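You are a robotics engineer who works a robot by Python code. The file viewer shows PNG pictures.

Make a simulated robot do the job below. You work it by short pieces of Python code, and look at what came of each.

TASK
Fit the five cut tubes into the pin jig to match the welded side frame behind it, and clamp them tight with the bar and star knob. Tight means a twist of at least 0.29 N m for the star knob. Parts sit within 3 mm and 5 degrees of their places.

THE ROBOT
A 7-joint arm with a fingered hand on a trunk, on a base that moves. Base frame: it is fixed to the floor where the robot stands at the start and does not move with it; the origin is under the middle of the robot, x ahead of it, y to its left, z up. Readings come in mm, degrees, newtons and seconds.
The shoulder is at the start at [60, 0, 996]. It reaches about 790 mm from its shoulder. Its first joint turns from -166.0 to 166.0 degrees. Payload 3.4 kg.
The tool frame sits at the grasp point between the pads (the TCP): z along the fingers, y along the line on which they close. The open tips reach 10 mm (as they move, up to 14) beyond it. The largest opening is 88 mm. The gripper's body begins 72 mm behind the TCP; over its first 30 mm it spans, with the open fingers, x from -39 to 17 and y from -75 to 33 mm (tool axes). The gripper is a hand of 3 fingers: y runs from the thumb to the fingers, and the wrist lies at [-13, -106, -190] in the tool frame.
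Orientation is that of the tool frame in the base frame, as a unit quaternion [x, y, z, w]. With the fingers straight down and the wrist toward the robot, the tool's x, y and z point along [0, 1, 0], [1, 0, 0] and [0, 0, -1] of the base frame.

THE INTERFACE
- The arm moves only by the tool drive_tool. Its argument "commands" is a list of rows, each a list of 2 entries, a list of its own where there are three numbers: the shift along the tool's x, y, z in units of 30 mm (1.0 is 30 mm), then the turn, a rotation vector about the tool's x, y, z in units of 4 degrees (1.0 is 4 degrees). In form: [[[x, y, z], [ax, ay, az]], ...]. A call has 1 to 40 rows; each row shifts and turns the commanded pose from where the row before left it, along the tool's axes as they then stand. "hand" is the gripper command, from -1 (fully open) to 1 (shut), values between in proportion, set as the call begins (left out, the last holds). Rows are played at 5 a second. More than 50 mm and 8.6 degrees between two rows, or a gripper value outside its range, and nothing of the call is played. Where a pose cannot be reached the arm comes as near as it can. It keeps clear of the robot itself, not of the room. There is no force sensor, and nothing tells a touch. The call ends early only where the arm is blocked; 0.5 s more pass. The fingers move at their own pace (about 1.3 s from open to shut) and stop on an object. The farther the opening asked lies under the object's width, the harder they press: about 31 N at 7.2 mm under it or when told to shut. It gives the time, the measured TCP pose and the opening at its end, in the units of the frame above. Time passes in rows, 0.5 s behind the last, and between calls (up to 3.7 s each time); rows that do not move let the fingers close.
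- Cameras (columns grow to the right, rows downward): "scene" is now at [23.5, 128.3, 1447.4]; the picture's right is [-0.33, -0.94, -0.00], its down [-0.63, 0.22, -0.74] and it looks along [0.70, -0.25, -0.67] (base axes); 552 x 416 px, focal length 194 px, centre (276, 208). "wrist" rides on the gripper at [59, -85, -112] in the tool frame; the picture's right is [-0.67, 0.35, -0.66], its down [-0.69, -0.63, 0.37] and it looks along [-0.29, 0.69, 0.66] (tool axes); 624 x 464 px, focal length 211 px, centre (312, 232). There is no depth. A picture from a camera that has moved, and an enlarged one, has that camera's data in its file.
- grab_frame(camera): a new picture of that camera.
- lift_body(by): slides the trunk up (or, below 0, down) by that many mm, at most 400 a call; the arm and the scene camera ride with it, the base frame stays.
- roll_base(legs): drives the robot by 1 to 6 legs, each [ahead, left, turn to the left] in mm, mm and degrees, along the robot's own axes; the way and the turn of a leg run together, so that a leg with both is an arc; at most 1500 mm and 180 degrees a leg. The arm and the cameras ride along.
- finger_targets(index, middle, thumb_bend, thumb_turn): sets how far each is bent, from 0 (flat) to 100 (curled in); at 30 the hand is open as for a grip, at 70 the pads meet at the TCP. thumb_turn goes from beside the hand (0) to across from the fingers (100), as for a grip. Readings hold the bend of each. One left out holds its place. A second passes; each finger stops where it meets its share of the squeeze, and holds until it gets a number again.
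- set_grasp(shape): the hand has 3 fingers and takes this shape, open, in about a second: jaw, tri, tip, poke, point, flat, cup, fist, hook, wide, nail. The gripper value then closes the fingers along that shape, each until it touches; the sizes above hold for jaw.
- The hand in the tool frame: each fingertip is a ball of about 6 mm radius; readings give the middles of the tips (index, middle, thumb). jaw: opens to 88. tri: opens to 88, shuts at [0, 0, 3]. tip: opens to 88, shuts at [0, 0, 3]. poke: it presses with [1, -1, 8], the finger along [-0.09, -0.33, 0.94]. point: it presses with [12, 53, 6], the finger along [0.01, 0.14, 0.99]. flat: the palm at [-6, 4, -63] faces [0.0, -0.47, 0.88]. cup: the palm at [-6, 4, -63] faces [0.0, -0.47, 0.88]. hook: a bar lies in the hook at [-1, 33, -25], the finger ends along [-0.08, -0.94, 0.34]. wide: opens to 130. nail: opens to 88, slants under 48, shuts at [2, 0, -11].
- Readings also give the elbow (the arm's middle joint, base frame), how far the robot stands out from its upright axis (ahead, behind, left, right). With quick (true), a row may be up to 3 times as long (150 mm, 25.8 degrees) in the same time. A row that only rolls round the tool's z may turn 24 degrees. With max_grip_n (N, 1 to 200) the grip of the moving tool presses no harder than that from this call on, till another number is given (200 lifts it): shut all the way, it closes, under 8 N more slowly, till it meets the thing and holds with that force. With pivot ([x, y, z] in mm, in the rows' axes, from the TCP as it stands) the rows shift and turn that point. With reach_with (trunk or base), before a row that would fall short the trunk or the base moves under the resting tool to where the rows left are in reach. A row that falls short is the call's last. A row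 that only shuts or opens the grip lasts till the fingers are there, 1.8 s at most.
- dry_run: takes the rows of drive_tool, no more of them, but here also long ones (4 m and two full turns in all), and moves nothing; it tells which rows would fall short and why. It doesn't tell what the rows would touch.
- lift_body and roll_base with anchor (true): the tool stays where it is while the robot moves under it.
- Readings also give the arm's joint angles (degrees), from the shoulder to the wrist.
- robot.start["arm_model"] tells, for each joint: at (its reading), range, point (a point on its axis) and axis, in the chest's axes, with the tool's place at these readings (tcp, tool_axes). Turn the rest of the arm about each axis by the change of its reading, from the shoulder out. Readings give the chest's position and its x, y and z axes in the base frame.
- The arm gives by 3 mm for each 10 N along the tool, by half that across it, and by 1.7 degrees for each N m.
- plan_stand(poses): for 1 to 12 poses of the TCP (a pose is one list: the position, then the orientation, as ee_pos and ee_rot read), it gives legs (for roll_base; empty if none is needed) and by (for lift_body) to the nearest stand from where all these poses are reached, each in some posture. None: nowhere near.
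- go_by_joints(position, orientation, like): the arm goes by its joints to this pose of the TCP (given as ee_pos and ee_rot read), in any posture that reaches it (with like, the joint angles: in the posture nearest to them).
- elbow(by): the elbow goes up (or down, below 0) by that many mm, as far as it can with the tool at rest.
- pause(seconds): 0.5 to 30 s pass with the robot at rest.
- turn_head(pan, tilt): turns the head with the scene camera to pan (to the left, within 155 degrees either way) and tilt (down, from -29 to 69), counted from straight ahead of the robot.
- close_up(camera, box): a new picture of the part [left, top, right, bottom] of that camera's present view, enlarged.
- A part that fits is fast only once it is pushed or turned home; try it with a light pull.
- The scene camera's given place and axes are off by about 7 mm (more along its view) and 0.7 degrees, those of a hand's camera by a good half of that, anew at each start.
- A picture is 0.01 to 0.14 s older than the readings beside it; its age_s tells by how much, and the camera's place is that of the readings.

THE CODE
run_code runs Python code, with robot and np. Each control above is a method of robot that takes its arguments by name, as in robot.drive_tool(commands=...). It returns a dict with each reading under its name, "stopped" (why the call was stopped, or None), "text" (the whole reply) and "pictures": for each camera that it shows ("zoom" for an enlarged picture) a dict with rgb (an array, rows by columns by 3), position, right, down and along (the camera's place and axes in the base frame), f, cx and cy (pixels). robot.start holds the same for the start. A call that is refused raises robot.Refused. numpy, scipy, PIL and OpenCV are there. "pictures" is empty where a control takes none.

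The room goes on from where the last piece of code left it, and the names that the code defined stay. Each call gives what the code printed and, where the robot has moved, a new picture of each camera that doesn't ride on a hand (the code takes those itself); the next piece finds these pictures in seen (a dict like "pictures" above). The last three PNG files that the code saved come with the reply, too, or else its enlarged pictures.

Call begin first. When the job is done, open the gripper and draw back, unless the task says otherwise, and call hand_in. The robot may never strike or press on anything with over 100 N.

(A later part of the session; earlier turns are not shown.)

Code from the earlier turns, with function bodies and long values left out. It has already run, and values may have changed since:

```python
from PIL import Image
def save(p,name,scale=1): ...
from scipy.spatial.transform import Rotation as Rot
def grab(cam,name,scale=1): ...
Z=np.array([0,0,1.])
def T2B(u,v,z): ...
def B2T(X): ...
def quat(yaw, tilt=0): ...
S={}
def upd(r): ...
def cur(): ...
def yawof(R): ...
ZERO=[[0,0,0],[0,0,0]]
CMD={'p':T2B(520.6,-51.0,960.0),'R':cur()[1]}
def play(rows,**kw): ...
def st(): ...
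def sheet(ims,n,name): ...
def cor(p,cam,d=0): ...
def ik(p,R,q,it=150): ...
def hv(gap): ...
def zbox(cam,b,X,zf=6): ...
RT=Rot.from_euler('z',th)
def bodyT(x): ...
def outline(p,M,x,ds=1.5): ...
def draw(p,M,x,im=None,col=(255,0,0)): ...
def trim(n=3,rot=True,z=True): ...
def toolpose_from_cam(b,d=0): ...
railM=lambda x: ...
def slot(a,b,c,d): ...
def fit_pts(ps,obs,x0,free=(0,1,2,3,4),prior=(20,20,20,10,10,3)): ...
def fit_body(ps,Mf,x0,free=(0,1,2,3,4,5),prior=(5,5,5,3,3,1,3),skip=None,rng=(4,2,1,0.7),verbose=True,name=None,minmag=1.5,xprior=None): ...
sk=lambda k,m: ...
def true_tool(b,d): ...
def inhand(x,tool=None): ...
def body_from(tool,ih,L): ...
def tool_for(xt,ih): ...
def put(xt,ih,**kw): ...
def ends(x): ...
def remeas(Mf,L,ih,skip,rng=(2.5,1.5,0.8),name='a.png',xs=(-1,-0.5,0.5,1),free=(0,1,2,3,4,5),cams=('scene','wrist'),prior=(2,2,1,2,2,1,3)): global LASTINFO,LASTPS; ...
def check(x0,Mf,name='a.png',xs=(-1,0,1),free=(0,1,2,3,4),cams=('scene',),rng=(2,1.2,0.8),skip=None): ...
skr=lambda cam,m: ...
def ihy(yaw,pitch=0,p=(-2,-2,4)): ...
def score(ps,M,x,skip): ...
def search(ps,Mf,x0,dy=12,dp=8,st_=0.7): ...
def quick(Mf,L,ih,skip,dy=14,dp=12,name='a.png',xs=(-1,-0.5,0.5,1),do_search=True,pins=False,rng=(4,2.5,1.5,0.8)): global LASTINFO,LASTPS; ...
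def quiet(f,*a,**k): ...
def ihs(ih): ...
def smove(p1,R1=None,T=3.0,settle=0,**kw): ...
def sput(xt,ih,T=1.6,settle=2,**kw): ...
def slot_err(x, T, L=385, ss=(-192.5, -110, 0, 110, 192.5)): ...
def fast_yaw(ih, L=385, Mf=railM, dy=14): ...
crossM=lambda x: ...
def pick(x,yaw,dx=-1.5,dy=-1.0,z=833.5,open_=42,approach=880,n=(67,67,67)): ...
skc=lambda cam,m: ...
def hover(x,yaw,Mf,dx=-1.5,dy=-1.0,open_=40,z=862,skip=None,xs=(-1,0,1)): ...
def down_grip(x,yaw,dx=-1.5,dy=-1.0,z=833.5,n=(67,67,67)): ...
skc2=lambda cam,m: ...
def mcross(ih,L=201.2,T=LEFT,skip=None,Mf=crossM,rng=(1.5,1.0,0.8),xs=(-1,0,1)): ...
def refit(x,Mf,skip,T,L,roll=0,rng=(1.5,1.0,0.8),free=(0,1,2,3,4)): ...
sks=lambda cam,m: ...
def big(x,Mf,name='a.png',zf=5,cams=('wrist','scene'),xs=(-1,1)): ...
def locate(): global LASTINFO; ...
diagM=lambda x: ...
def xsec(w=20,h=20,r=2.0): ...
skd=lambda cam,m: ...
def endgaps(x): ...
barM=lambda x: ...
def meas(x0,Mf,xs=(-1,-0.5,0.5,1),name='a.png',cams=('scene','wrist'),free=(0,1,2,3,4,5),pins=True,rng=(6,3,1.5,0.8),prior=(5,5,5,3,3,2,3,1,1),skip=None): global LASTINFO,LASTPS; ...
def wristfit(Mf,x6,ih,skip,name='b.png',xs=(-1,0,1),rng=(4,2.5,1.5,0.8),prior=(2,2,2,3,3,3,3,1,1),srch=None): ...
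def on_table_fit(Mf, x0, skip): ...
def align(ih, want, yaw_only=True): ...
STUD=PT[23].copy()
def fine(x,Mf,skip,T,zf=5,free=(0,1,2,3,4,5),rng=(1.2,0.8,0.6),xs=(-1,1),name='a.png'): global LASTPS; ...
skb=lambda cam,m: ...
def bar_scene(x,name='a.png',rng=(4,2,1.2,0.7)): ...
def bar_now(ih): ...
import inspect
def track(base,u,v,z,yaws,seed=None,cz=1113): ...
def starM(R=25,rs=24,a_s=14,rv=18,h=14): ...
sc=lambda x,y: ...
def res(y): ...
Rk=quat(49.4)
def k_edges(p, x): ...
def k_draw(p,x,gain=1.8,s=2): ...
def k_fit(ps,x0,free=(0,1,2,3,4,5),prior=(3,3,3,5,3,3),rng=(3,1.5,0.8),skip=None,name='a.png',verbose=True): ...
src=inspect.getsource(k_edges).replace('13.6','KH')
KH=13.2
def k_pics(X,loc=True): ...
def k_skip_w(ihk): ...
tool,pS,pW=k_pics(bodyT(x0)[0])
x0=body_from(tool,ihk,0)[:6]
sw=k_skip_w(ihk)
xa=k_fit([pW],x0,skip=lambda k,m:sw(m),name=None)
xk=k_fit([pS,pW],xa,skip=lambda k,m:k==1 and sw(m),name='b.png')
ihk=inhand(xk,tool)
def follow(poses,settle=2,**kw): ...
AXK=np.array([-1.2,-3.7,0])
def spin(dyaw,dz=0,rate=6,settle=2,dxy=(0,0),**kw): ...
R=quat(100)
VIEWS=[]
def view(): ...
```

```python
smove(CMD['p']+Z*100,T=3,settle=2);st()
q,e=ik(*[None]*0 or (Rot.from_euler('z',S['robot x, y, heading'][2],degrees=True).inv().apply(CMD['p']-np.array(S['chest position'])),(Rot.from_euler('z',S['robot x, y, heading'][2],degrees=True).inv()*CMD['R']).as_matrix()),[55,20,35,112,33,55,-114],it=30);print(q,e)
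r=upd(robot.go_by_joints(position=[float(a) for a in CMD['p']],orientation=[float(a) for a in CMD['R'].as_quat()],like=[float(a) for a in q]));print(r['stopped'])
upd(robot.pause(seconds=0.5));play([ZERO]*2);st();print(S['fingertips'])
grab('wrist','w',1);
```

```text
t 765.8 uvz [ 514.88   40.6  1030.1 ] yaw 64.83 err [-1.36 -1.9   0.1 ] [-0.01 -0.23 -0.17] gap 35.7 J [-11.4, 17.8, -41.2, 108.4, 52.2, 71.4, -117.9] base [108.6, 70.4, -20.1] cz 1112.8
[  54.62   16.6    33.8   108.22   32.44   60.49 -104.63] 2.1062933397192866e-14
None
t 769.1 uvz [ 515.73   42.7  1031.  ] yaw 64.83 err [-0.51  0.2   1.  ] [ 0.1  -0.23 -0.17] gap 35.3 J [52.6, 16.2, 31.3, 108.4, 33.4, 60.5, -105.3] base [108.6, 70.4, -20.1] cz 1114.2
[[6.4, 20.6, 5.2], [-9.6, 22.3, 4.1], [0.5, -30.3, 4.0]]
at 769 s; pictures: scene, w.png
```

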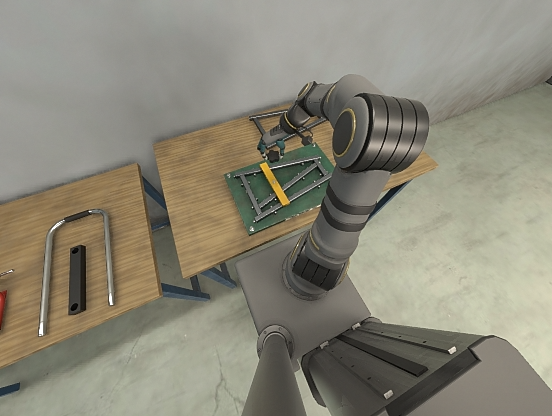

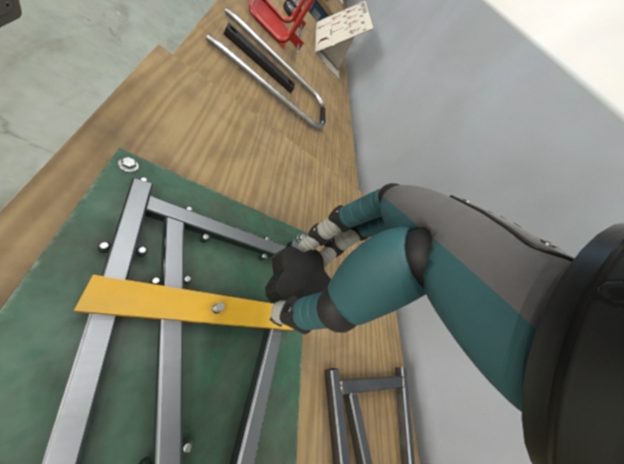

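```python
smove(CMD['p']-Z*100,T=3,settle=2);VIEWS=[];view()
spin(-35);view();spin(70);view();print(S['fingertips'])
def retarget(p,t0,t1):
    dR=t1[1]*t0[1].inv();q=dict(p);q['position']=t1[0]+dR.apply(np.array(p['position'])-t0[0])
    for k in ('right','down','along'): q[k]=dR.apply(np.array(p[k]))
    return q
ref=VIEWS[-1][0];ps=[retarget(v[1],v[0],ref) for v in VIEWS]+[retarget(v[2],v[0],ref) for v in VIEWS[-2:]]
x0=body_from(ref,ihk,0)[:6]
def sk(k,m):
    t=ihk[0]+ihk[1].apply(m)
    if k>=3: return sw(m)
    if k==2: return t[1]>6
    if k==1: return t[1]<-19 or (t[1]>13 and t[2]>-1)
    return (t[1]<-17 and t[2]>-1) or (t[1]>13 and t[2]>-1)
for KH in (13.2,13.6,14):
  for dr in (0,0.3):
    KM=starM(24.71+dr,23.76+dr,12,18.01+dr,KH);xk=k_fit(ps,x0,skip=sk,name=None);quiet(inhand,xk,ref);print('   ',KH,dr,quiet(inhand,xk,ref)[0])
KH=13.6;KM=starM(24.71,23.76,12,18.01,KH);xk=k_fit(ps[:4],x0,skip=sk,name='a.png')
im=np.array(Image.open('a.png'));sheet([im[:,i*760:(i+1)*760] for i in range(4)],2,'a.png')
```

```text
yaw 64.8 axis true-cmd [0.72 0.93 0.14] read-cmd [ 0.46 -0.19  0.89] rot [-0.02 -0.04 -0.15] [50.8, 29.7, 29.8, 112.5, 32.7, 45.8, -113.9] 1114.2
yaw 30.0 axis true-cmd [ 1.13  0.72 -0.63] read-cmd [-0.37 -0.14 -0.71] rot [ 0.03 -0.1   0.03] [54.9, 20.3, 34.3, 127.4, 56.0, 22.3, -105.2] 1114.2
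yaw 100.2 axis true-cmd [ 1.56  1.3  -0.49] read-cmd [1.04 0.36 1.3 ] rot [0.13 0.08 0.19] [44.7, 40.3, 29.9, 95.7, 14.4, 67.5, -126.2] 1114.2
[[7.2, 20.3, 5.6], [-9.6, 22.3, 4.1], [0.5, -30.3, 4.0]]
knob [518.08  40.18 931.24 101.85  -1.74  -1.9 ] n 185 inl 114 med 0.21 sd [0.07 0.09 0.11 0.27 0.47 0.45]
    13.2 0 [-1.99 -3.59 -1.73]
knob [518.45  40.19 931.   102.11  -1.64  -0.99] n 187 inl 127 med 0.21 sd [0.07 0.09 0.1  0.26 0.45 0.42]
    13.2 0.3 [-2.35 -3.65 -1.49]
knob [518.16  40.22 931.36 101.81  -1.37  -1.51] n 186 inl 135 med 0.18 sd [0.07 0.09 0.1  0.27 0.46 0.42]
    13.6 0 [-2.07 -3.57 -1.85]
knob [518.48  40.22 931.1  102.05  -1.23  -1.2 ] n 188 inl 131 med 0.20 sd [0.07 0.09 0.1  0.27 0.46 0.41]
    13.6 0.3 [-2.39 -3.62 -1.59]
knob [518.23  40.28 931.45 101.93  -0.98  -1.37] n 188 inl 145 med 0.16 sd [0.07 0.09 0.1  0.27 0.46 0.4 ]
    14 0 [-2.15 -3.52 -1.94]
knob [518.55  40.34 931.21 101.8   -0.5   -1.3 ] n 188 inl 136 med 0.18 sd [0.08 0.09 0.1  0.27 0.47 0.4 ]
    14 0.3 [-2.48 -3.52 -1.7 ]
knob [518.07  40.17 931.31 102.    -1.45  -1.93] n 143 inl 100 med 0.20 sd [0.09 0.1  0.11 0.31 0.55 0.5 ]
at 778 s; pictures: scene, a.png
```

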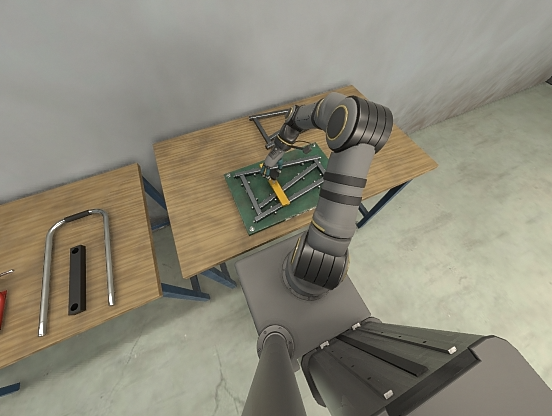

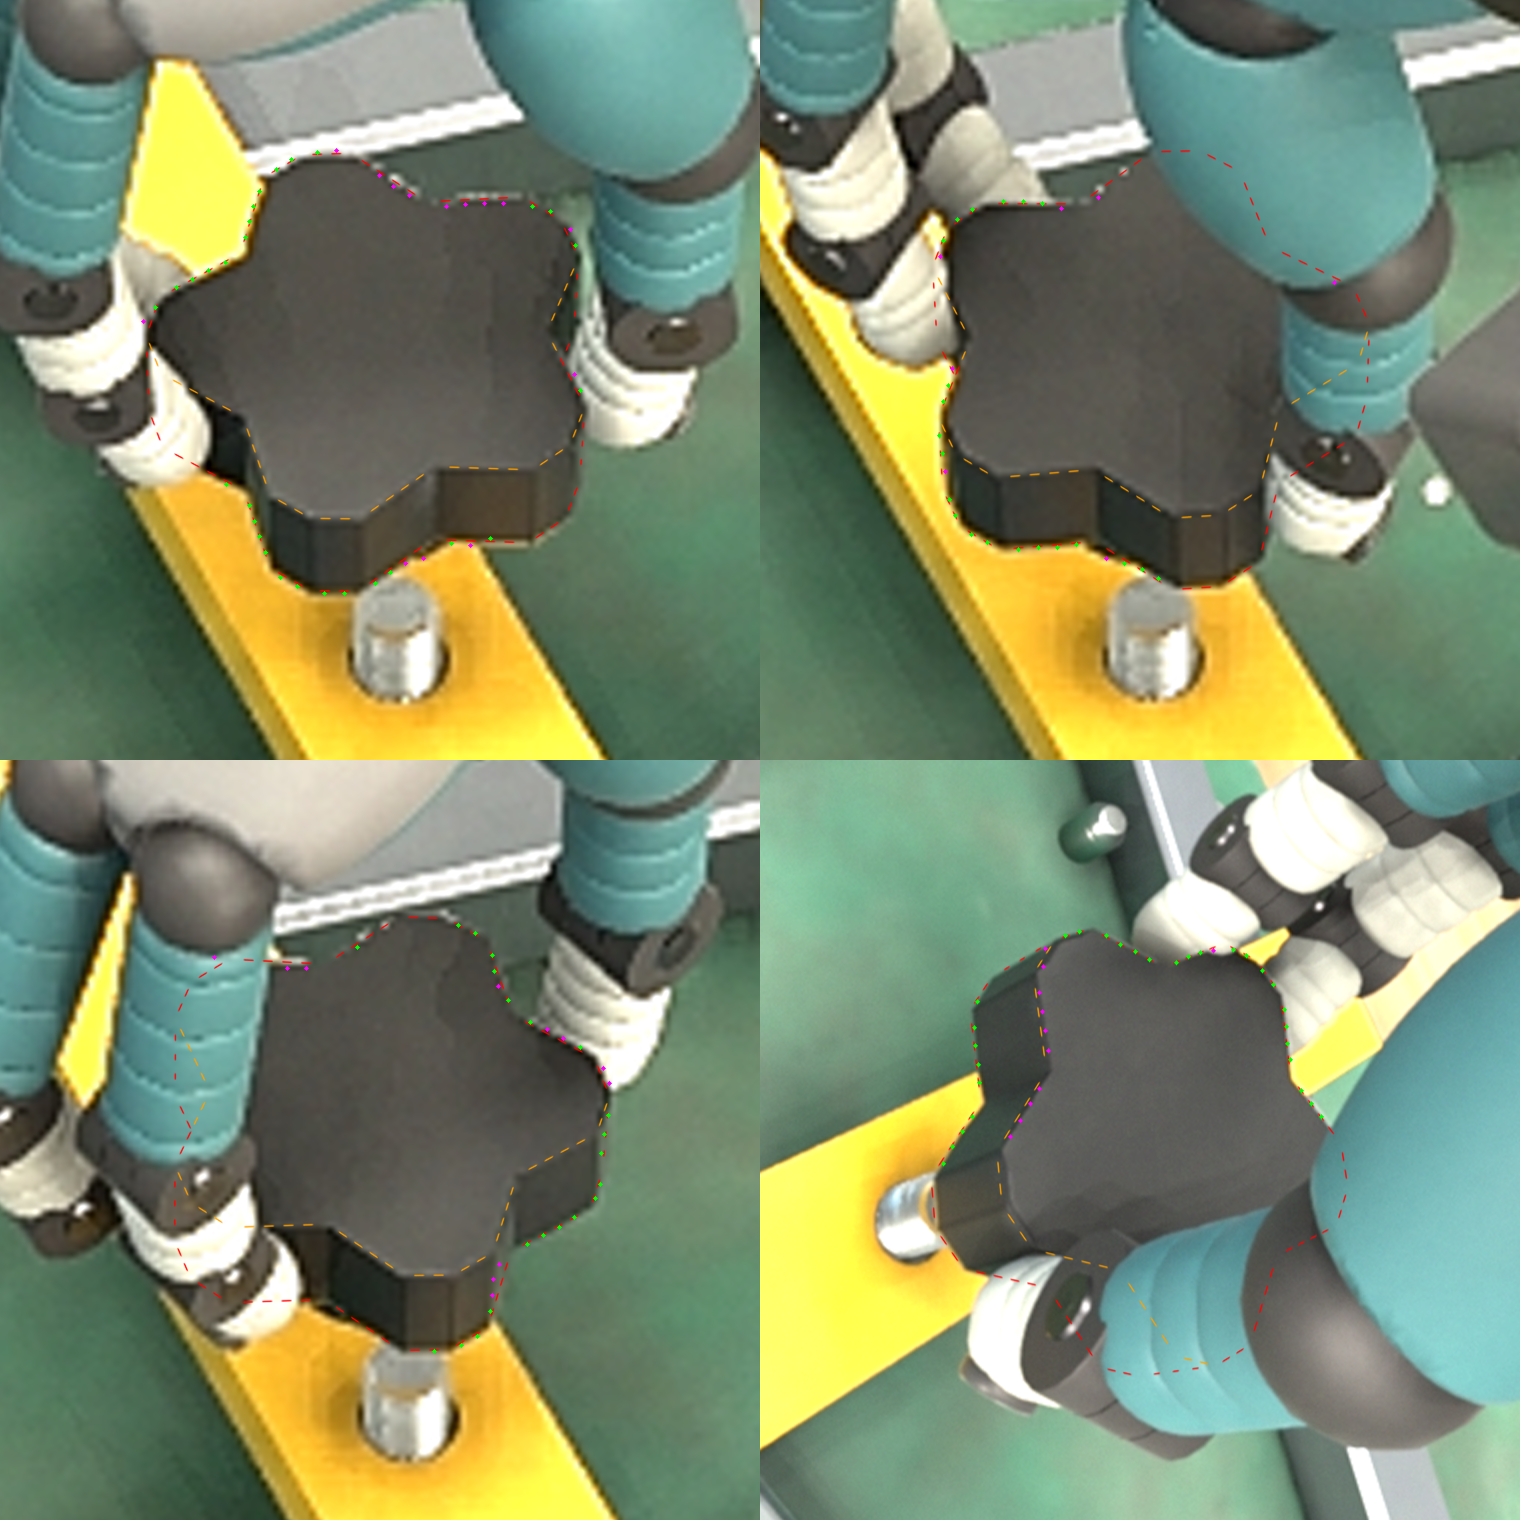

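```python
KH=14;KM=starM(24.75,23.8,12,18.05,KH);xk=k_fit(ps,x0,skip=sk,name=None);ihk=inhand(xk,ref)
HUB=np.array([0,0,-28.1])
AXK=ihk[0]+ihk[1].apply(HUB);print('AXK',AXK)
def k_tool(yaw,zb,ihk=None,off=(0,0)):
    # tool pose with the knob level, hub bottom centre at the stud axis, height zb
    R=quat(yaw);kz=(R*ihk[1]).apply([0,0,1]);w=np.cross(kz,Z);R=Rot.from_rotvec(w)*R
    return T2B(STUD[0]+off[0],STUD[1]+off[1],zb)-R.apply(ihk[0]+ihk[1].apply(HUB)),R
def k_now(name='a.png',rng=(2,1.2,0.7),free=(0,1,2,3,4,5),prior=(2,2,2,4,0.7,0.7)):
    global ihk,KT
    x0=body_from(cur(),ihk,0)[:6];tool,pS,pW=k_pics(bodyT(x0)[0]);x0=body_from(tool,ihk,0)[:6];yw=yawof(tool[1])%360
    def sk(k,m):
        t=ihk[0]+ihk[1].apply(m)
        if k==1: return t[1]<-19 or (t[0]<-6 and t[1]<1)
        if yw>120: return t[1]>6 or (t[0]<0 and t[1]>-12)
        if yw>85: return t[1]>6
        if yw<45: return t[1]<-19 or (t[1]>13 and t[2]>-1) or (t[0]<-6 and t[1]<0)
        return (t[1]<-17 and t[2]>-1) or (t[1]>13 and t[2]>-1)
    x=k_fit([pS,pW],x0,skip=sk,name=name,rng=rng,prior=prior,free=free);ih_=quiet(inhand,x,tool);c,R=bodyT(x);hb=B2T(c+R.apply(HUB))
    KT=(tool,pS,pW)
    print('  hub-stud du %.2f dv %.2f bottom z %.2f'%(hb[0]-STUD[0],hb[1]-STUD[1],hb[2]),'inhand',ih_[0],'tool-cmd',B2T(tool[0]-CMD['p']),np.degrees(B2T((tool[1]*CMD['R'].inv()).as_rotvec())),'tips',S['fingertips'])
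    return x,ih_,hb
CMD['p']=CMD['p']+T2B(1.1,1.0,-0.3)
p,R=k_tool(70,888,ihk);smove(p,R,T=2.5,settle=2);st()
xk,ih2,hb=k_now()
```

```text
knob [518.3   40.29 931.37 102.04  -1.07  -1.11] n 188 inl 143 med 0.17 sd [0.07 0.09 0.1  0.27 0.46 0.4 ]
in hand [-2.22 -3.53 -1.86] xaxis [ 1.85 57.26 -0.92] tool-cmd [ 1.55  1.3  -0.48] [0.13 0.08 0.19]
AXK [-2.77 -3.06 26.23]
t 780.9 uvz [514.16  42.04 914.4 ] yaw 69.99 err [-0.68 -0.65  0.18] [ 0.06 -0.13 -0.02] gap 35.1 J [49.0, 34.0, 28.8, 109.3, 27.8, 47.7, -114.3] base [108.6, 70.4, -20.1] cz 1114.2
knob [516.01  38.59 915.75  72.19   0.54   0.43] n 86 inl 75 med 0.15 sd [0.12 0.1  0.15 0.32 0.47 0.4 ]
  hub-stud du -0.03 dv -0.24 bottom z 887.66 inhand [-2.42 -3.41 -2.07] tool-cmd [ 0.02 -0.09 -0.56] [-0.13  0.02 -0.06] tips [[7.2, 20.3, 5.6], [-9.6, 22.3, 4.1], [0.5, -30.3, 4.0]]
at 781 s; pictures: scene, a.png
```

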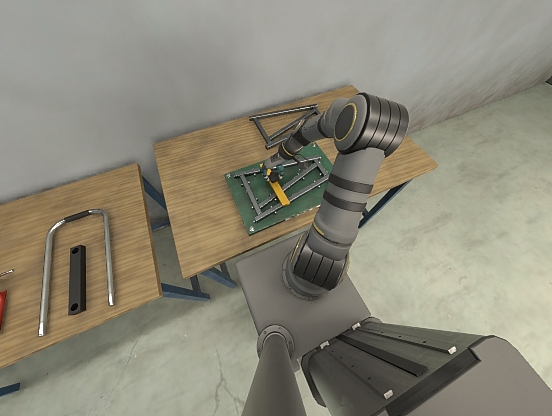

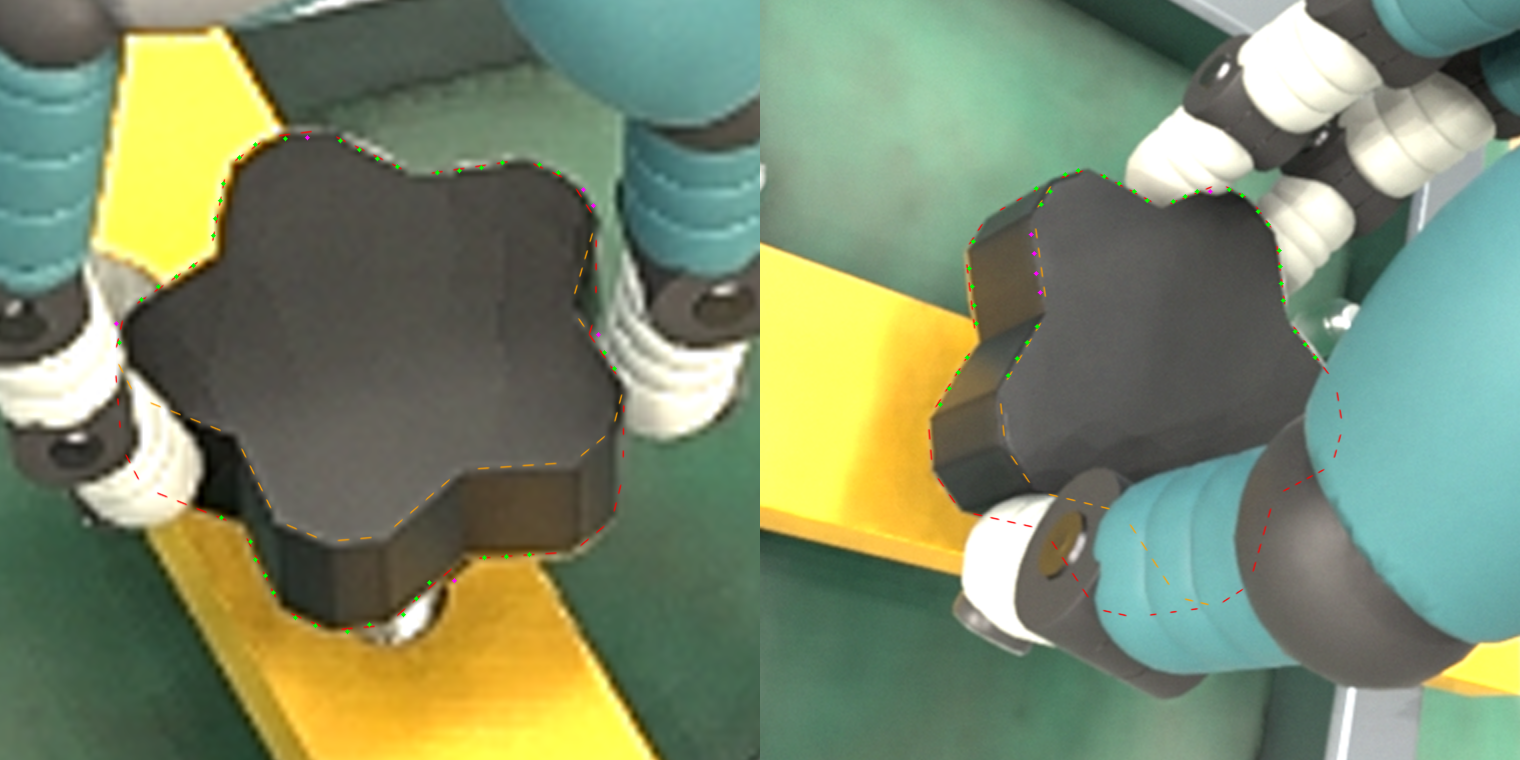

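```python
ihk=ih2
for i in range(4):
    smove(CMD['p']-Z*2.5,T=1.2,settle=2);xk,ih2,hb=k_now()
    if (KT[0][0]-CMD['p'])[2]>0.9 or ih2[0][2]<ihk[0][2]-1.0: print('resting');break
```

```text
knob [515.7   39.75 914.47  72.02   0.84   0.3 ] n 84 inl 75 med 0.13 sd [0.12 0.1  0.15 0.32 0.47 0.4 ]
  hub-stud du -0.34 dv 0.77 bottom z 886.37 inhand [-2.48 -3.43 -2.2 ] tool-cmd [-0.35  1.1   0.53] [-0.1  -0.12 -0.01] tips [[7.2, 20.3, 5.6], [-9.6, 22.3, 4.1], [0.5, -30.3, 4.0]]
knob [515.71  39.22 910.89  72.     0.92   0.27] n 86 inl 77 med 0.13 sd [0.11 0.1  0.15 0.32 0.48 0.39]
  hub-stud du -0.32 dv 0.19 bottom z 882.80 inhand [-2.44 -3.49 -2.33] tool-cmd [-0.29  0.62 -0.67] [-0.09 -0.14  0.02] tips [[7.2, 20.3, 5.6], [-9.6, 22.3, 4.1], [0.5, -30.3, 4.0]]
knob [515.55  38.75 907.83  71.97   0.89   0.35] n 87 inl 78 med 0.15 sd [0.11 0.1  0.15 0.33 0.47 0.4 ]
  hub-stud du -0.52 dv -0.25 bottom z 879.74 inhand [-2.43 -3.48 -2.26] tool-cmd [-0.45  0.14 -1.16] [-0.08  0.03  0.  ] tips [[7.2, 20.3, 5.6], [-9.6, 22.3, 4.1], [0.5, -30.3, 4.0]]
knob [515.56  38.75 906.42  71.81   0.6    0.65] n 84 inl 72 med 0.15 sd [0.12 0.1  0.16 0.33 0.48 0.39]
  hub-stud du -0.60 dv -0.07 bottom z 878.33 inhand [-2.62 -3.46 -2.31] tool-cmd [-0.61  0.19 -0.13] [-0.08 -0.11 -0.07] tips [[7.2, 20.3, 5.6], [-9.6, 20.4, 3.8], [0.5, -30.3, 4.0]]
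at 788 s; pictures: scene, a.png
```

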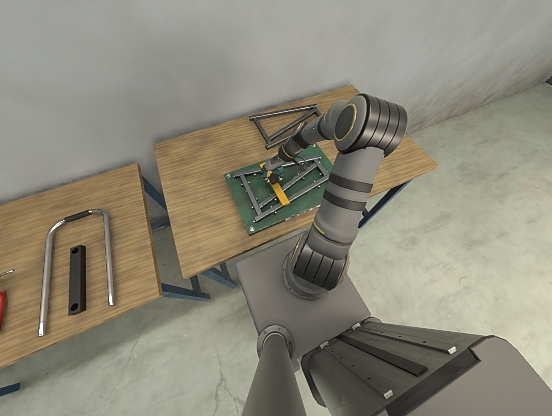

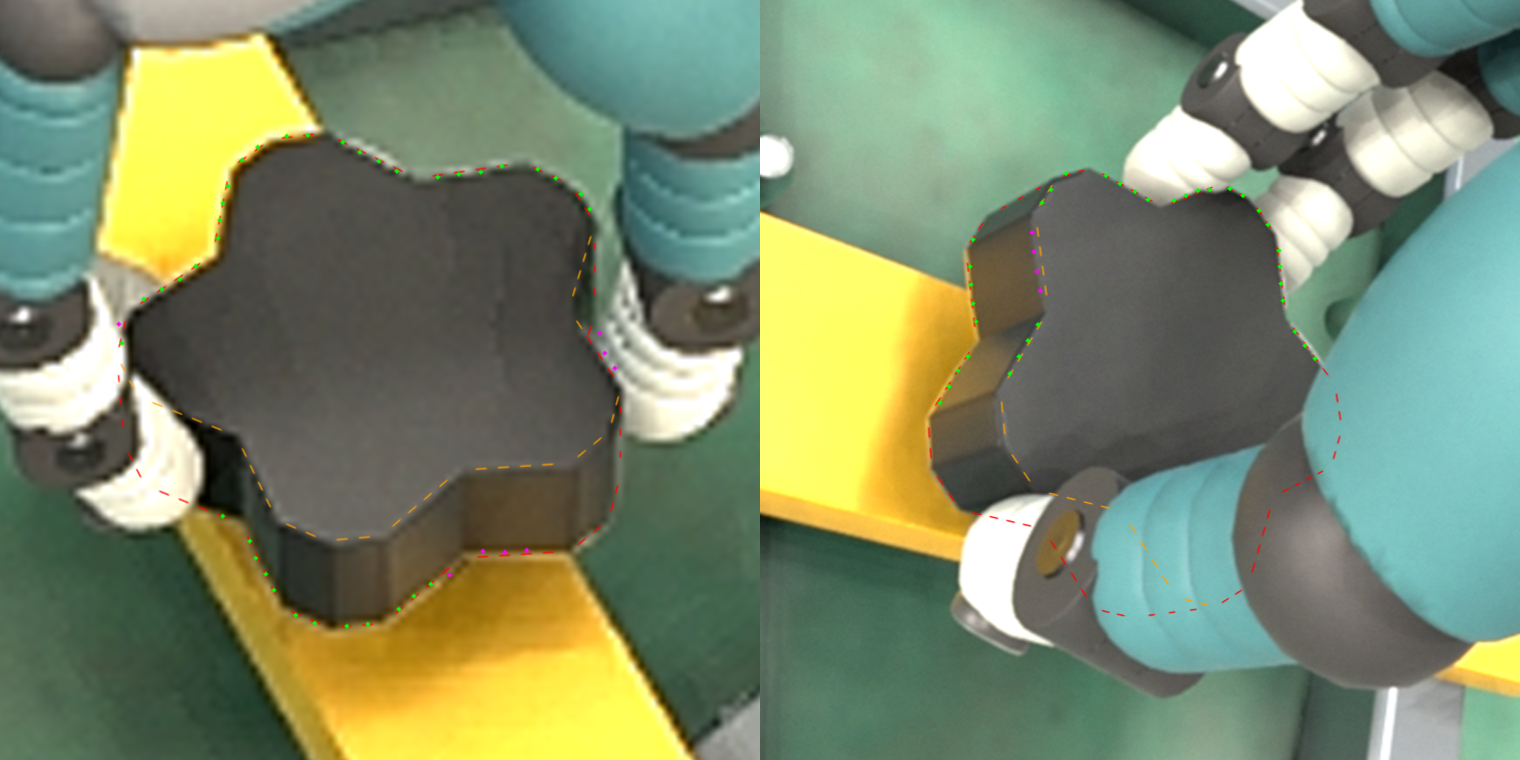

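```python
for i in range(3):
    smove(CMD['p']+T2B(0.15,0,-2),T=1.0,settle=2);xk,ih2,hb=k_now()
    if (KT[0][0]-CMD['p'])[2]>0.9 or ih2[0][2]<ihk[0][2]-1.0: print('resting');break
```

```text
knob [515.56  38.78 906.42  71.82   0.64   0.6 ] n 85 inl 75 med 0.14 sd [0.12 0.1  0.15 0.32 0.48 0.39]
  hub-stud du -0.58 dv -0.06 bottom z 878.32 inhand [-2.56 -3.74 -3.05] tool-cmd [-0.62  0.45  1.12] [-0.1  -0.19 -0.01] tips [[7.2, 20.3, 5.6], [-9.6, 20.4, 3.8], [0.5, -30.3, 4.0]]
resting
at 789 s; pictures: scene, a.png
```

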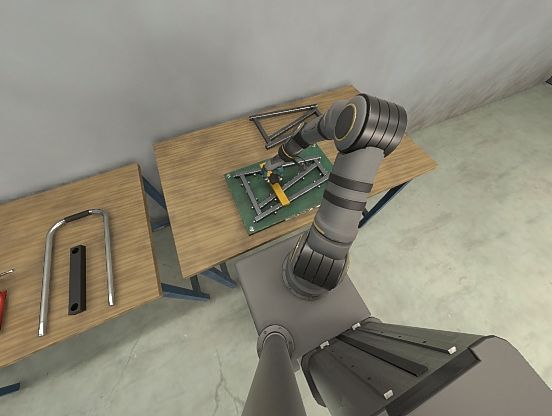

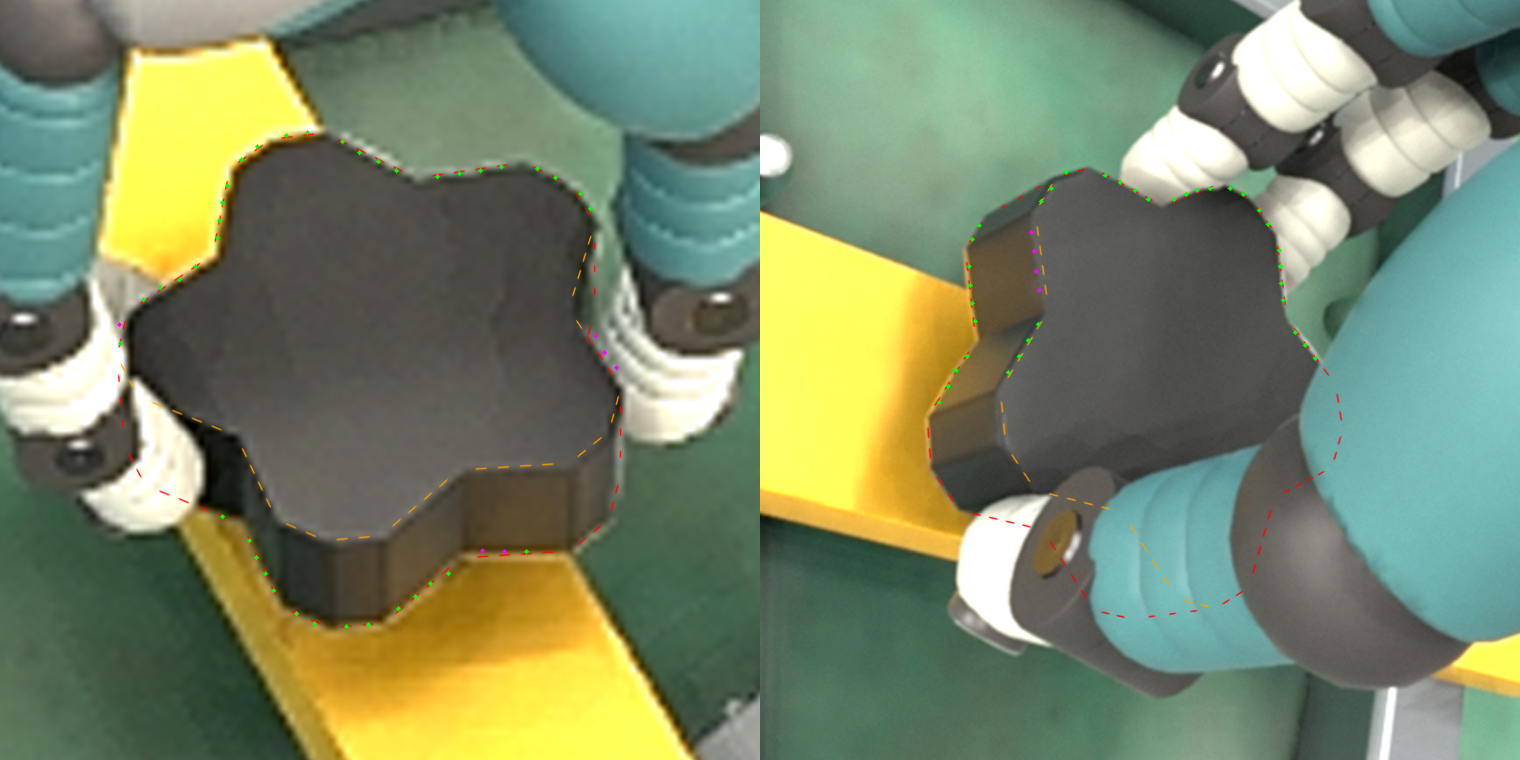

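```python
ihk=ih2;AXK=ihk[0]+ihk[1].apply(HUB)
spin(-44,dz=-0.3,rate=4);st();xk,ih2,hb=k_now()
```

```text
t 792.3 uvz [515.98  42.9  904.6 ] yaw 26.40 err [-2.36  0.96  2.68] [ 0.1  -0.28  0.39] gap 35.1 J [58.4, 26.5, 38.4, 128.1, 57.8, 15.3, -107.1] base [108.7, 70.4, -20.1] cz 1114.1
knob [515.62  38.51 906.23  30.34   0.07   0.33] n 68 inl 62 med 0.12 sd [0.31 0.1  0.41 0.4  0.53 0.49]
  hub-stud du -0.25 dv -0.00 bottom z 878.13 inhand [-2.94 -3.55 -2.82] tool-cmd [-0.9   0.83  1.51] [ 0.21 -0.26  0.43] tips [[7.2, 20.3, 5.6], [-9.6, 20.4, 3.8], [-0.2, -30.4, 3.9]]
at 792 s; pictures: scene, a.png
```

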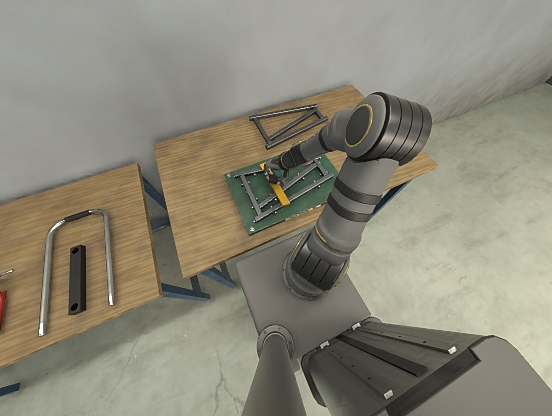

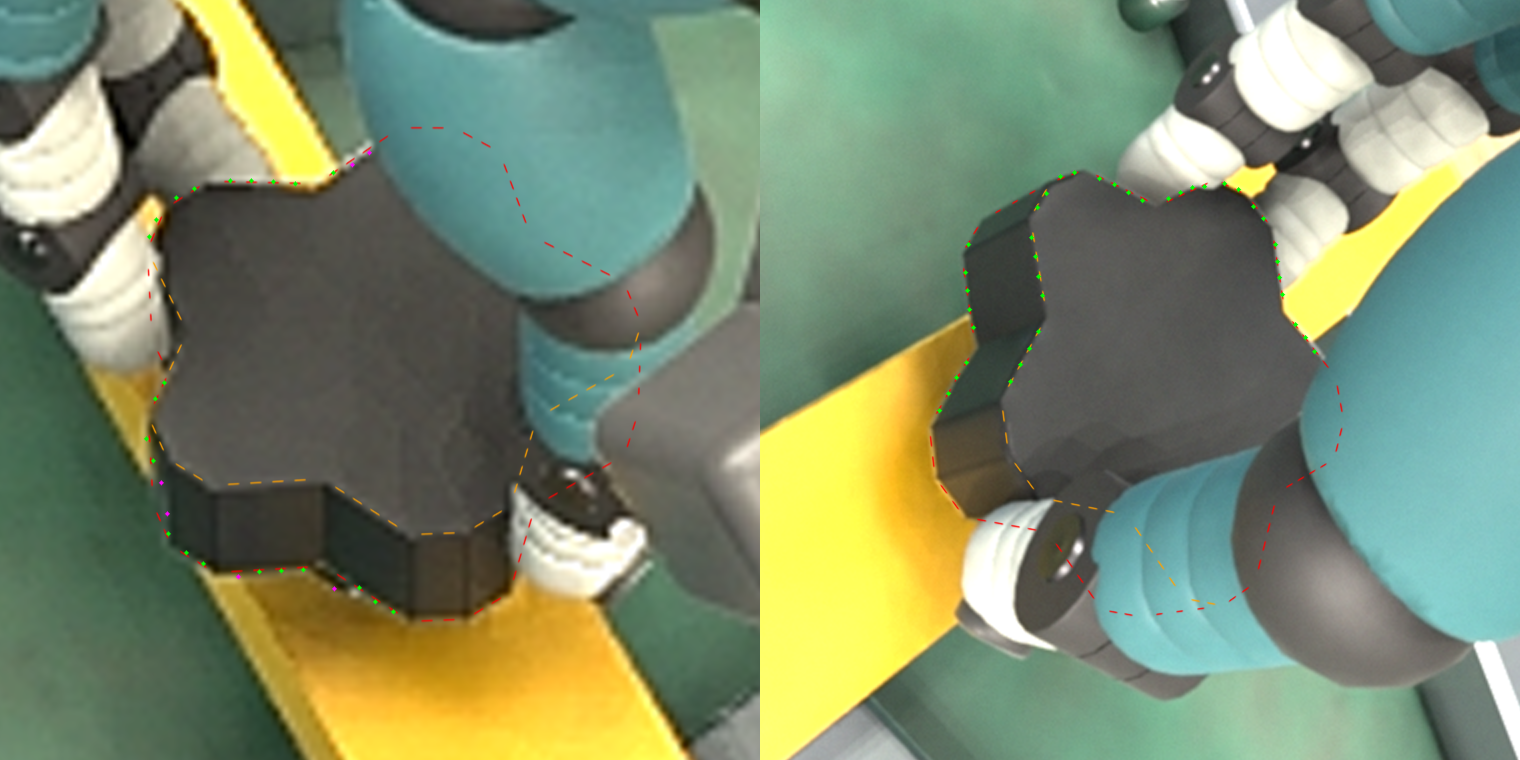

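```python
AX0=np.array([-1.3,-3.2,0])
def axis_pose(yaw,ztop,off=(0,0)):
    R=quat(yaw);return T2B(STUD[0]+off[0],STUD[1]+off[1],ztop-3.8)-R.apply(AX0),R
def k_free(x0,name='a.png',rng=(3,1.5,0.7)):
    global KT
    tool,pS,pW=k_pics(bodyT(x0)[0]);KT=(tool,pS,pW)
    def fitat(x0,name,rng,verbose):
        c,R=bodyT(x0)
        def sk(k,m):
            t=tool[1].inv().apply(c+R.apply(m)-tool[0])
            if k==1: return (t[0]<-4 and t[1]<-4) or (t[1]<-22)
            return False
        return k_fit([pS,pW],x0,skip=sk,name=name,rng=rng,prior=(1,1,2,8,0.7,0.7),verbose=verbose)
    x=fitat(x0,None,rng,False);x=fitat(x,name,(1,0.7),True)
    print('  bottom z %.2f'%(x[2]-28.1),'tool-cmd',B2T(tool[0]-CMD['p']));return x
def let_go():
    global AXK
    play([ZERO]*5,hand=hv(70));AXK=AX0.copy()
def back_to(yaw,ztop,rate=10):
    y0=yawof(CMD['R'])%360;smove(*axis_pose(y0,ztop),T=0.6);spin(yaw-y0,rate=rate,settle=2)
let_go();back_to(70,906.2);st()
xk=k_free(np.array([515.7,38.6,906.2,30.3,0,0]));KLOG=[(0,xk.copy())]
```

```text
t 797.6 uvz [513.7   41.24 902.9 ] yaw 69.98 err [-1.94 -0.85  0.5 ] [-0.11  0.   -0.02] gap 72.7 J [51.0, 36.1, 30.4, 109.9, 27.9, 45.4, -116.6] base [108.6, 70.4, -20.1] cz 1114.2
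knob [515.52  38.6  906.16  30.17   0.57   0.27] n 115 inl 102 med 0.14 sd [0.1  0.09 0.13 0.27 0.34 0.42]
  bottom z 878.06 tool-cmd [-0.76 -0.31 -0.03]
at 798 s; pictures: scene, a.png
```

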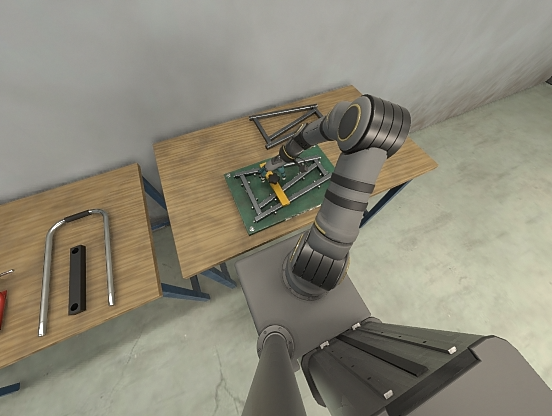

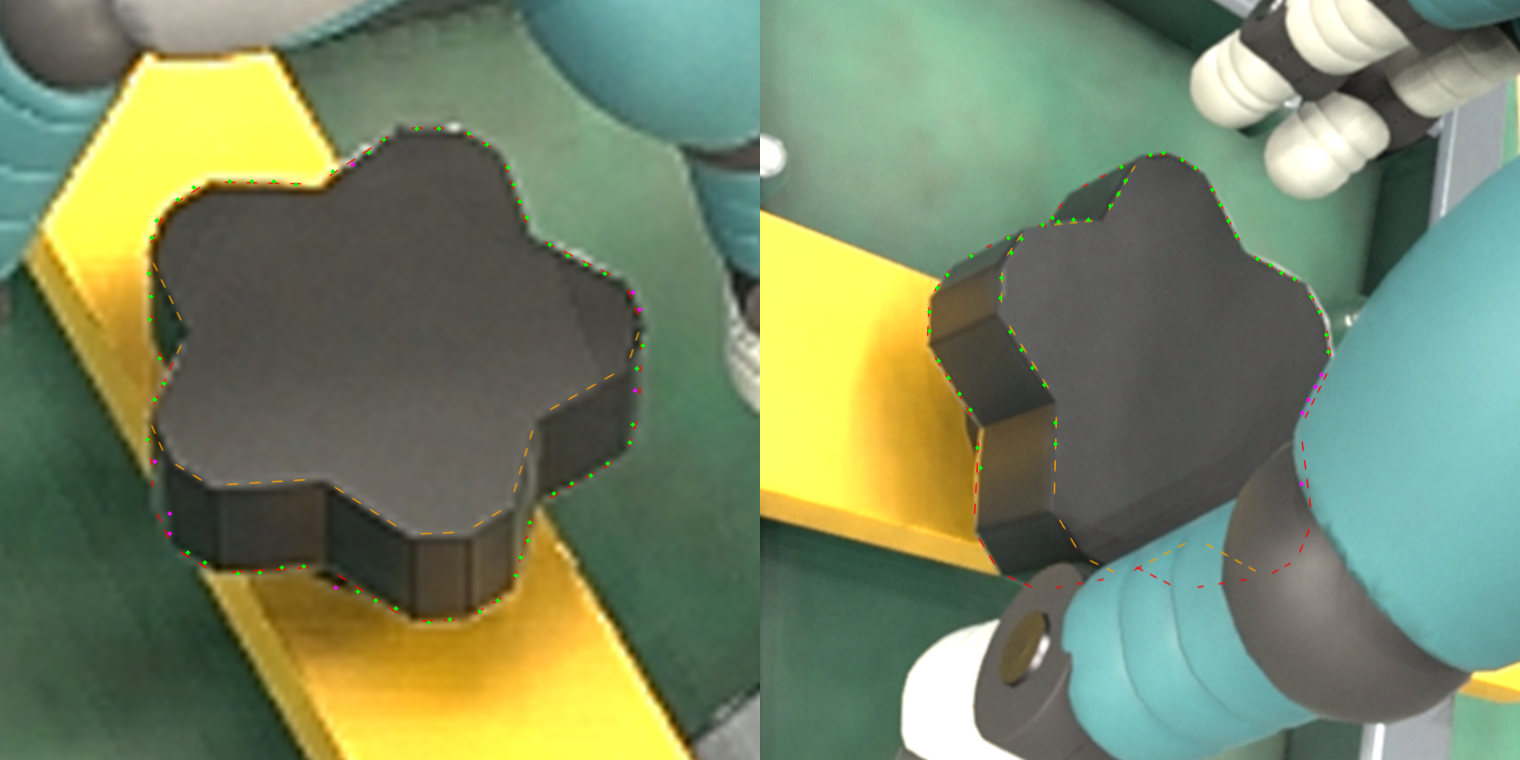

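```python
def grip(n=58):
    upd(robot.finger_targets(index=n,middle=n,thumb_bend=n));print('  grip',S['finger_gap'],S['fingertips'],S['bend'])
def stroke(xk,yend=25,pitch=2.2,n=58,rate=5):
    y0=xk[3]%72+144
    if y0>178:y0-=72
    back_to(y0+0.5,xk[2]);st();grip(n)
    d=yend-y0-0.5;spin(d,dz=pitch*d/360-0.3,rate=rate);st()
    b=robot.grab_frame(camera='wrist')['pictures']['wrist'];print('  tips',S['fingertips'])
    x0=xk.copy();x0[3]=yend+3;x0[2]+=pitch*d/360
    let_go();back_to(70,x0[2]);x=k_free(x0)
    KLOG.append((KLOG[-1][0]+y0-x[3],x.copy()));print('turned %.1f total %.1f sank %.2f'%(y0-x[3],KLOG[-1][0],xk[2]-x[2]));return x
xk=stroke(xk)
```

```text
t 801.4 uvz [512.03  37.57 901.5 ] yaw 174.50 err [-0.43 -0.07 -0.86] [ 0.25 -0.05 -0.17] gap 72.7 J [29.2, 53.7, 33.0, 80.3, -22.3, 91.3, -166.8] base [108.6, 70.4, -20.1] cz 1114.2
  grip 36.1 [[5.5, 22.7, 3.9], [-10.3, 22.3, 4.6], [2.7, -29.5, 3.3]] [55.0, 55.0, 53.0, 98.0]
t 809.5 uvz [517.46  41.09 901.6 ] yaw 25.41 err [-0.65 -0.08  0.46] [-0.06  0.15  0.41] gap 36.0 J [63.0, 28.2, 43.4, 129.1, 57.9, 11.5, -108.5] base [108.6, 70.4, -20.1] cz 1113.7
  tips [[5.2, 22.0, 4.3], [-10.3, 22.3, 4.6], [3.6, -27.6, 3.3]]
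knob [515.43  38.55 905.57  23.89   0.56  -0.2 ] n 113 inl 101 med 0.16 sd [0.11 0.08 0.14 0.28 0.35 0.43]
  bottom z 877.47 tool-cmd [-0.08  0.26 -0.15]
turned 150.3 total 150.3 sank 0.58
at 814 s; pictures: scene, a.png
```

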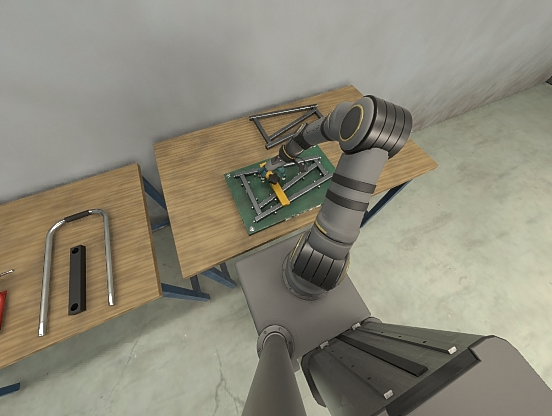

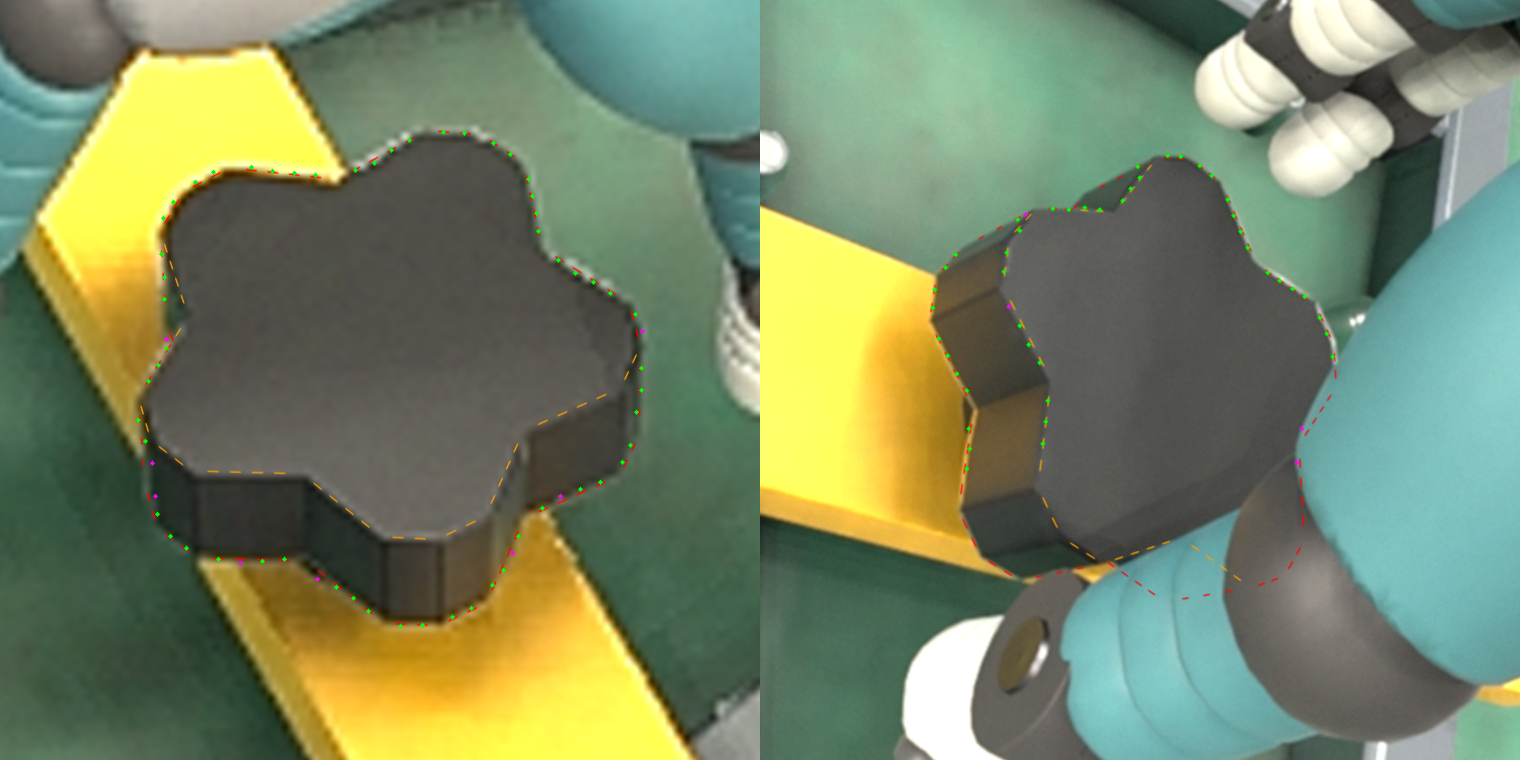

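```python
for i in range(4):
    z0=xk[2];xk=stroke(xk,yend=27,pitch=1.5)
    if not(0.25<z0-xk[2]<1.0) or abs(xk[3]-27)>9: print('unexpected');break
save(KT[1],'b.png',2)
```

```text
t 817.1 uvz [511.43  37.47 902.4 ] yaw 168.42 err [-0.94 -0.54  0.63] [0.08 0.09 0.03] gap 70.7 J [31.0, 54.3, 34.0, 79.8, -20.3, 90.9, -162.3] base [108.6, 70.4, -20.1] cz 1113.7
  grip 35.7 [[5.8, 25.5, 4.4], [-9.5, 24.6, 5.9], [3.6, -25.0, 3.9]] [52.0, 52.0, 59.0, 99.0]
t 825.2 uvz [513.06  38.26 902.1 ] yaw 27.37 err [-4.97 -2.99  1.22] [-0.13  0.3   0.37] gap 35.6 J [61.2, 27.2, 40.8, 128.5, 56.2, 14.3, -108.0] base [108.6, 70.4, -20.1] cz 1113.1
  tips [[5.8, 25.5, 4.4], [-9.5, 24.6, 5.9], [3.6, -24.9, 3.6]]
knob [515.51  38.69 905.03  27.5    0.79  -0.26] n 116 inl 103 med 0.17 sd [0.11 0.09 0.14 0.28 0.36 0.42]
  bottom z 876.93 tool-cmd [ 0.24 -0.66  1.37]
turned 140.4 total 290.7 sank 0.55
t 833.2 uvz [511.85  38.36 903.9 ] yaw 171.92 err [-0.56  0.56  2.67] [-0.02  0.16 -0.08] gap 71.4 J [30.2, 53.9, 33.9, 80.1, -21.7, 91.4, -164.4] base [108.6, 70.4, -20.1] cz 1112.6
  grip 36.4 [[4.9, 25.7, 3.8], [-10.6, 24.3, 5.1], [2.9, -25.7, 4.0]] [52.0, 53.0, 57.0, 98.0]
t 841.2 uvz [513.68  38.9  901.9 ] yaw 27.37 err [-4.35 -2.35  1.58] [-0.17  0.19  0.37] gap 35.7 J [61.8, 27.4, 41.4, 128.6, 56.3, 14.0, -108.3] base [108.6, 70.4, -20.1] cz 1114.3
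  tips [[4.9, 25.7, 3.8], [-10.5, 25.3, 4.8], [2.9, -25.7, 4.0]]
knob [515.34  38.73 904.64  28.18   0.81  -0.09] n 115 inl 103 med 0.16 sd [0.1  0.09 0.14 0.28 0.35 0.41]
  bottom z 876.54 tool-cmd [ 0.37 -0.6   2.53]
turned 143.3 total 434.0 sank 0.39
t 849.1 uvz [509.85  37.12 904.2 ] yaw 172.68 err [-2.57 -0.64  3.36] [-0.   -0.    0.01] gap 69.5 J [30.2, 53.9, 34.0, 80.2, -22.1, 91.5, -164.9] base [108.6, 70.4, -20.1] cz 1113.2
  grip 36.2 [[4.4, 22.9, 3.3], [-10.2, 22.8, 5.0], [3.0, -27.2, 3.1]] [55.0, 54.0, 54.0, 98.0]
t 857.3 uvz [517.01  39.97 902.7 ] yaw 27.29 err [-1.01 -1.28  2.77] [0.04 0.11 0.29] gap 35.7 J [61.6, 27.7, 41.5, 128.3, 55.9, 13.9, -107.7] base [108.6, 70.4, -20.1] cz 1113.7
  tips [[4.4, 22.9, 3.3], [-9.9, 22.2, 4.2], [4.7, -28.0, 2.3]]
knob [515.47  38.66 903.75  25.83   0.85   0.23] n 116 inl 103 med 0.16 sd [0.1  0.08 0.13 0.27 0.35 0.42]
  bottom z 875.65 tool-cmd [0.91 0.58 2.91]
turned 146.3 total 580.3 sank 0.89
t 865.3 uvz [513.43  38.71 904.3 ] yaw 170.58 err [1.04 0.81 4.35] [ 0.25 -0.06  0.25] gap 71.1 J [30.6, 54.3, 34.1, 79.6, -21.2, 91.4, -163.6] base [108.6, 70.4, -20.1] cz 1114.5
  grip 36.9 [[5.4, 24.0, 4.5], [-8.3, 22.2, 3.5], [3.0, -27.3, 3.2]] [53.0, 54.0, 53.0, 98.0]
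t 873.0 uvz [517.19  38.87 904.8 ] yaw 27.04 err [-0.83 -2.38  5.75] [-0.06  0.15  0.04] gap 36.5 J [61.8, 27.6, 41.8, 128.4, 56.4, 13.6, -107.9] base [108.6, 70.4, -20.1] cz 1113.7
  tips [[6.9, 22.0, 3.6], [-10.4, 22.3, 4.4], [3.9, -28.9, 2.5]]
knob [515.54  38.72 903.14  28.29   0.9   -0.05] n 117 inl 101 med 0.15 sd [0.1  0.09 0.14 0.27 0.35 0.41]
  bottom z 875.04 tool-cmd [ 1.06 -0.2   4.29]
turned 141.5 total 721.9 sank 0.61
at 877 s; pictures: scene, a.png, b.png
```

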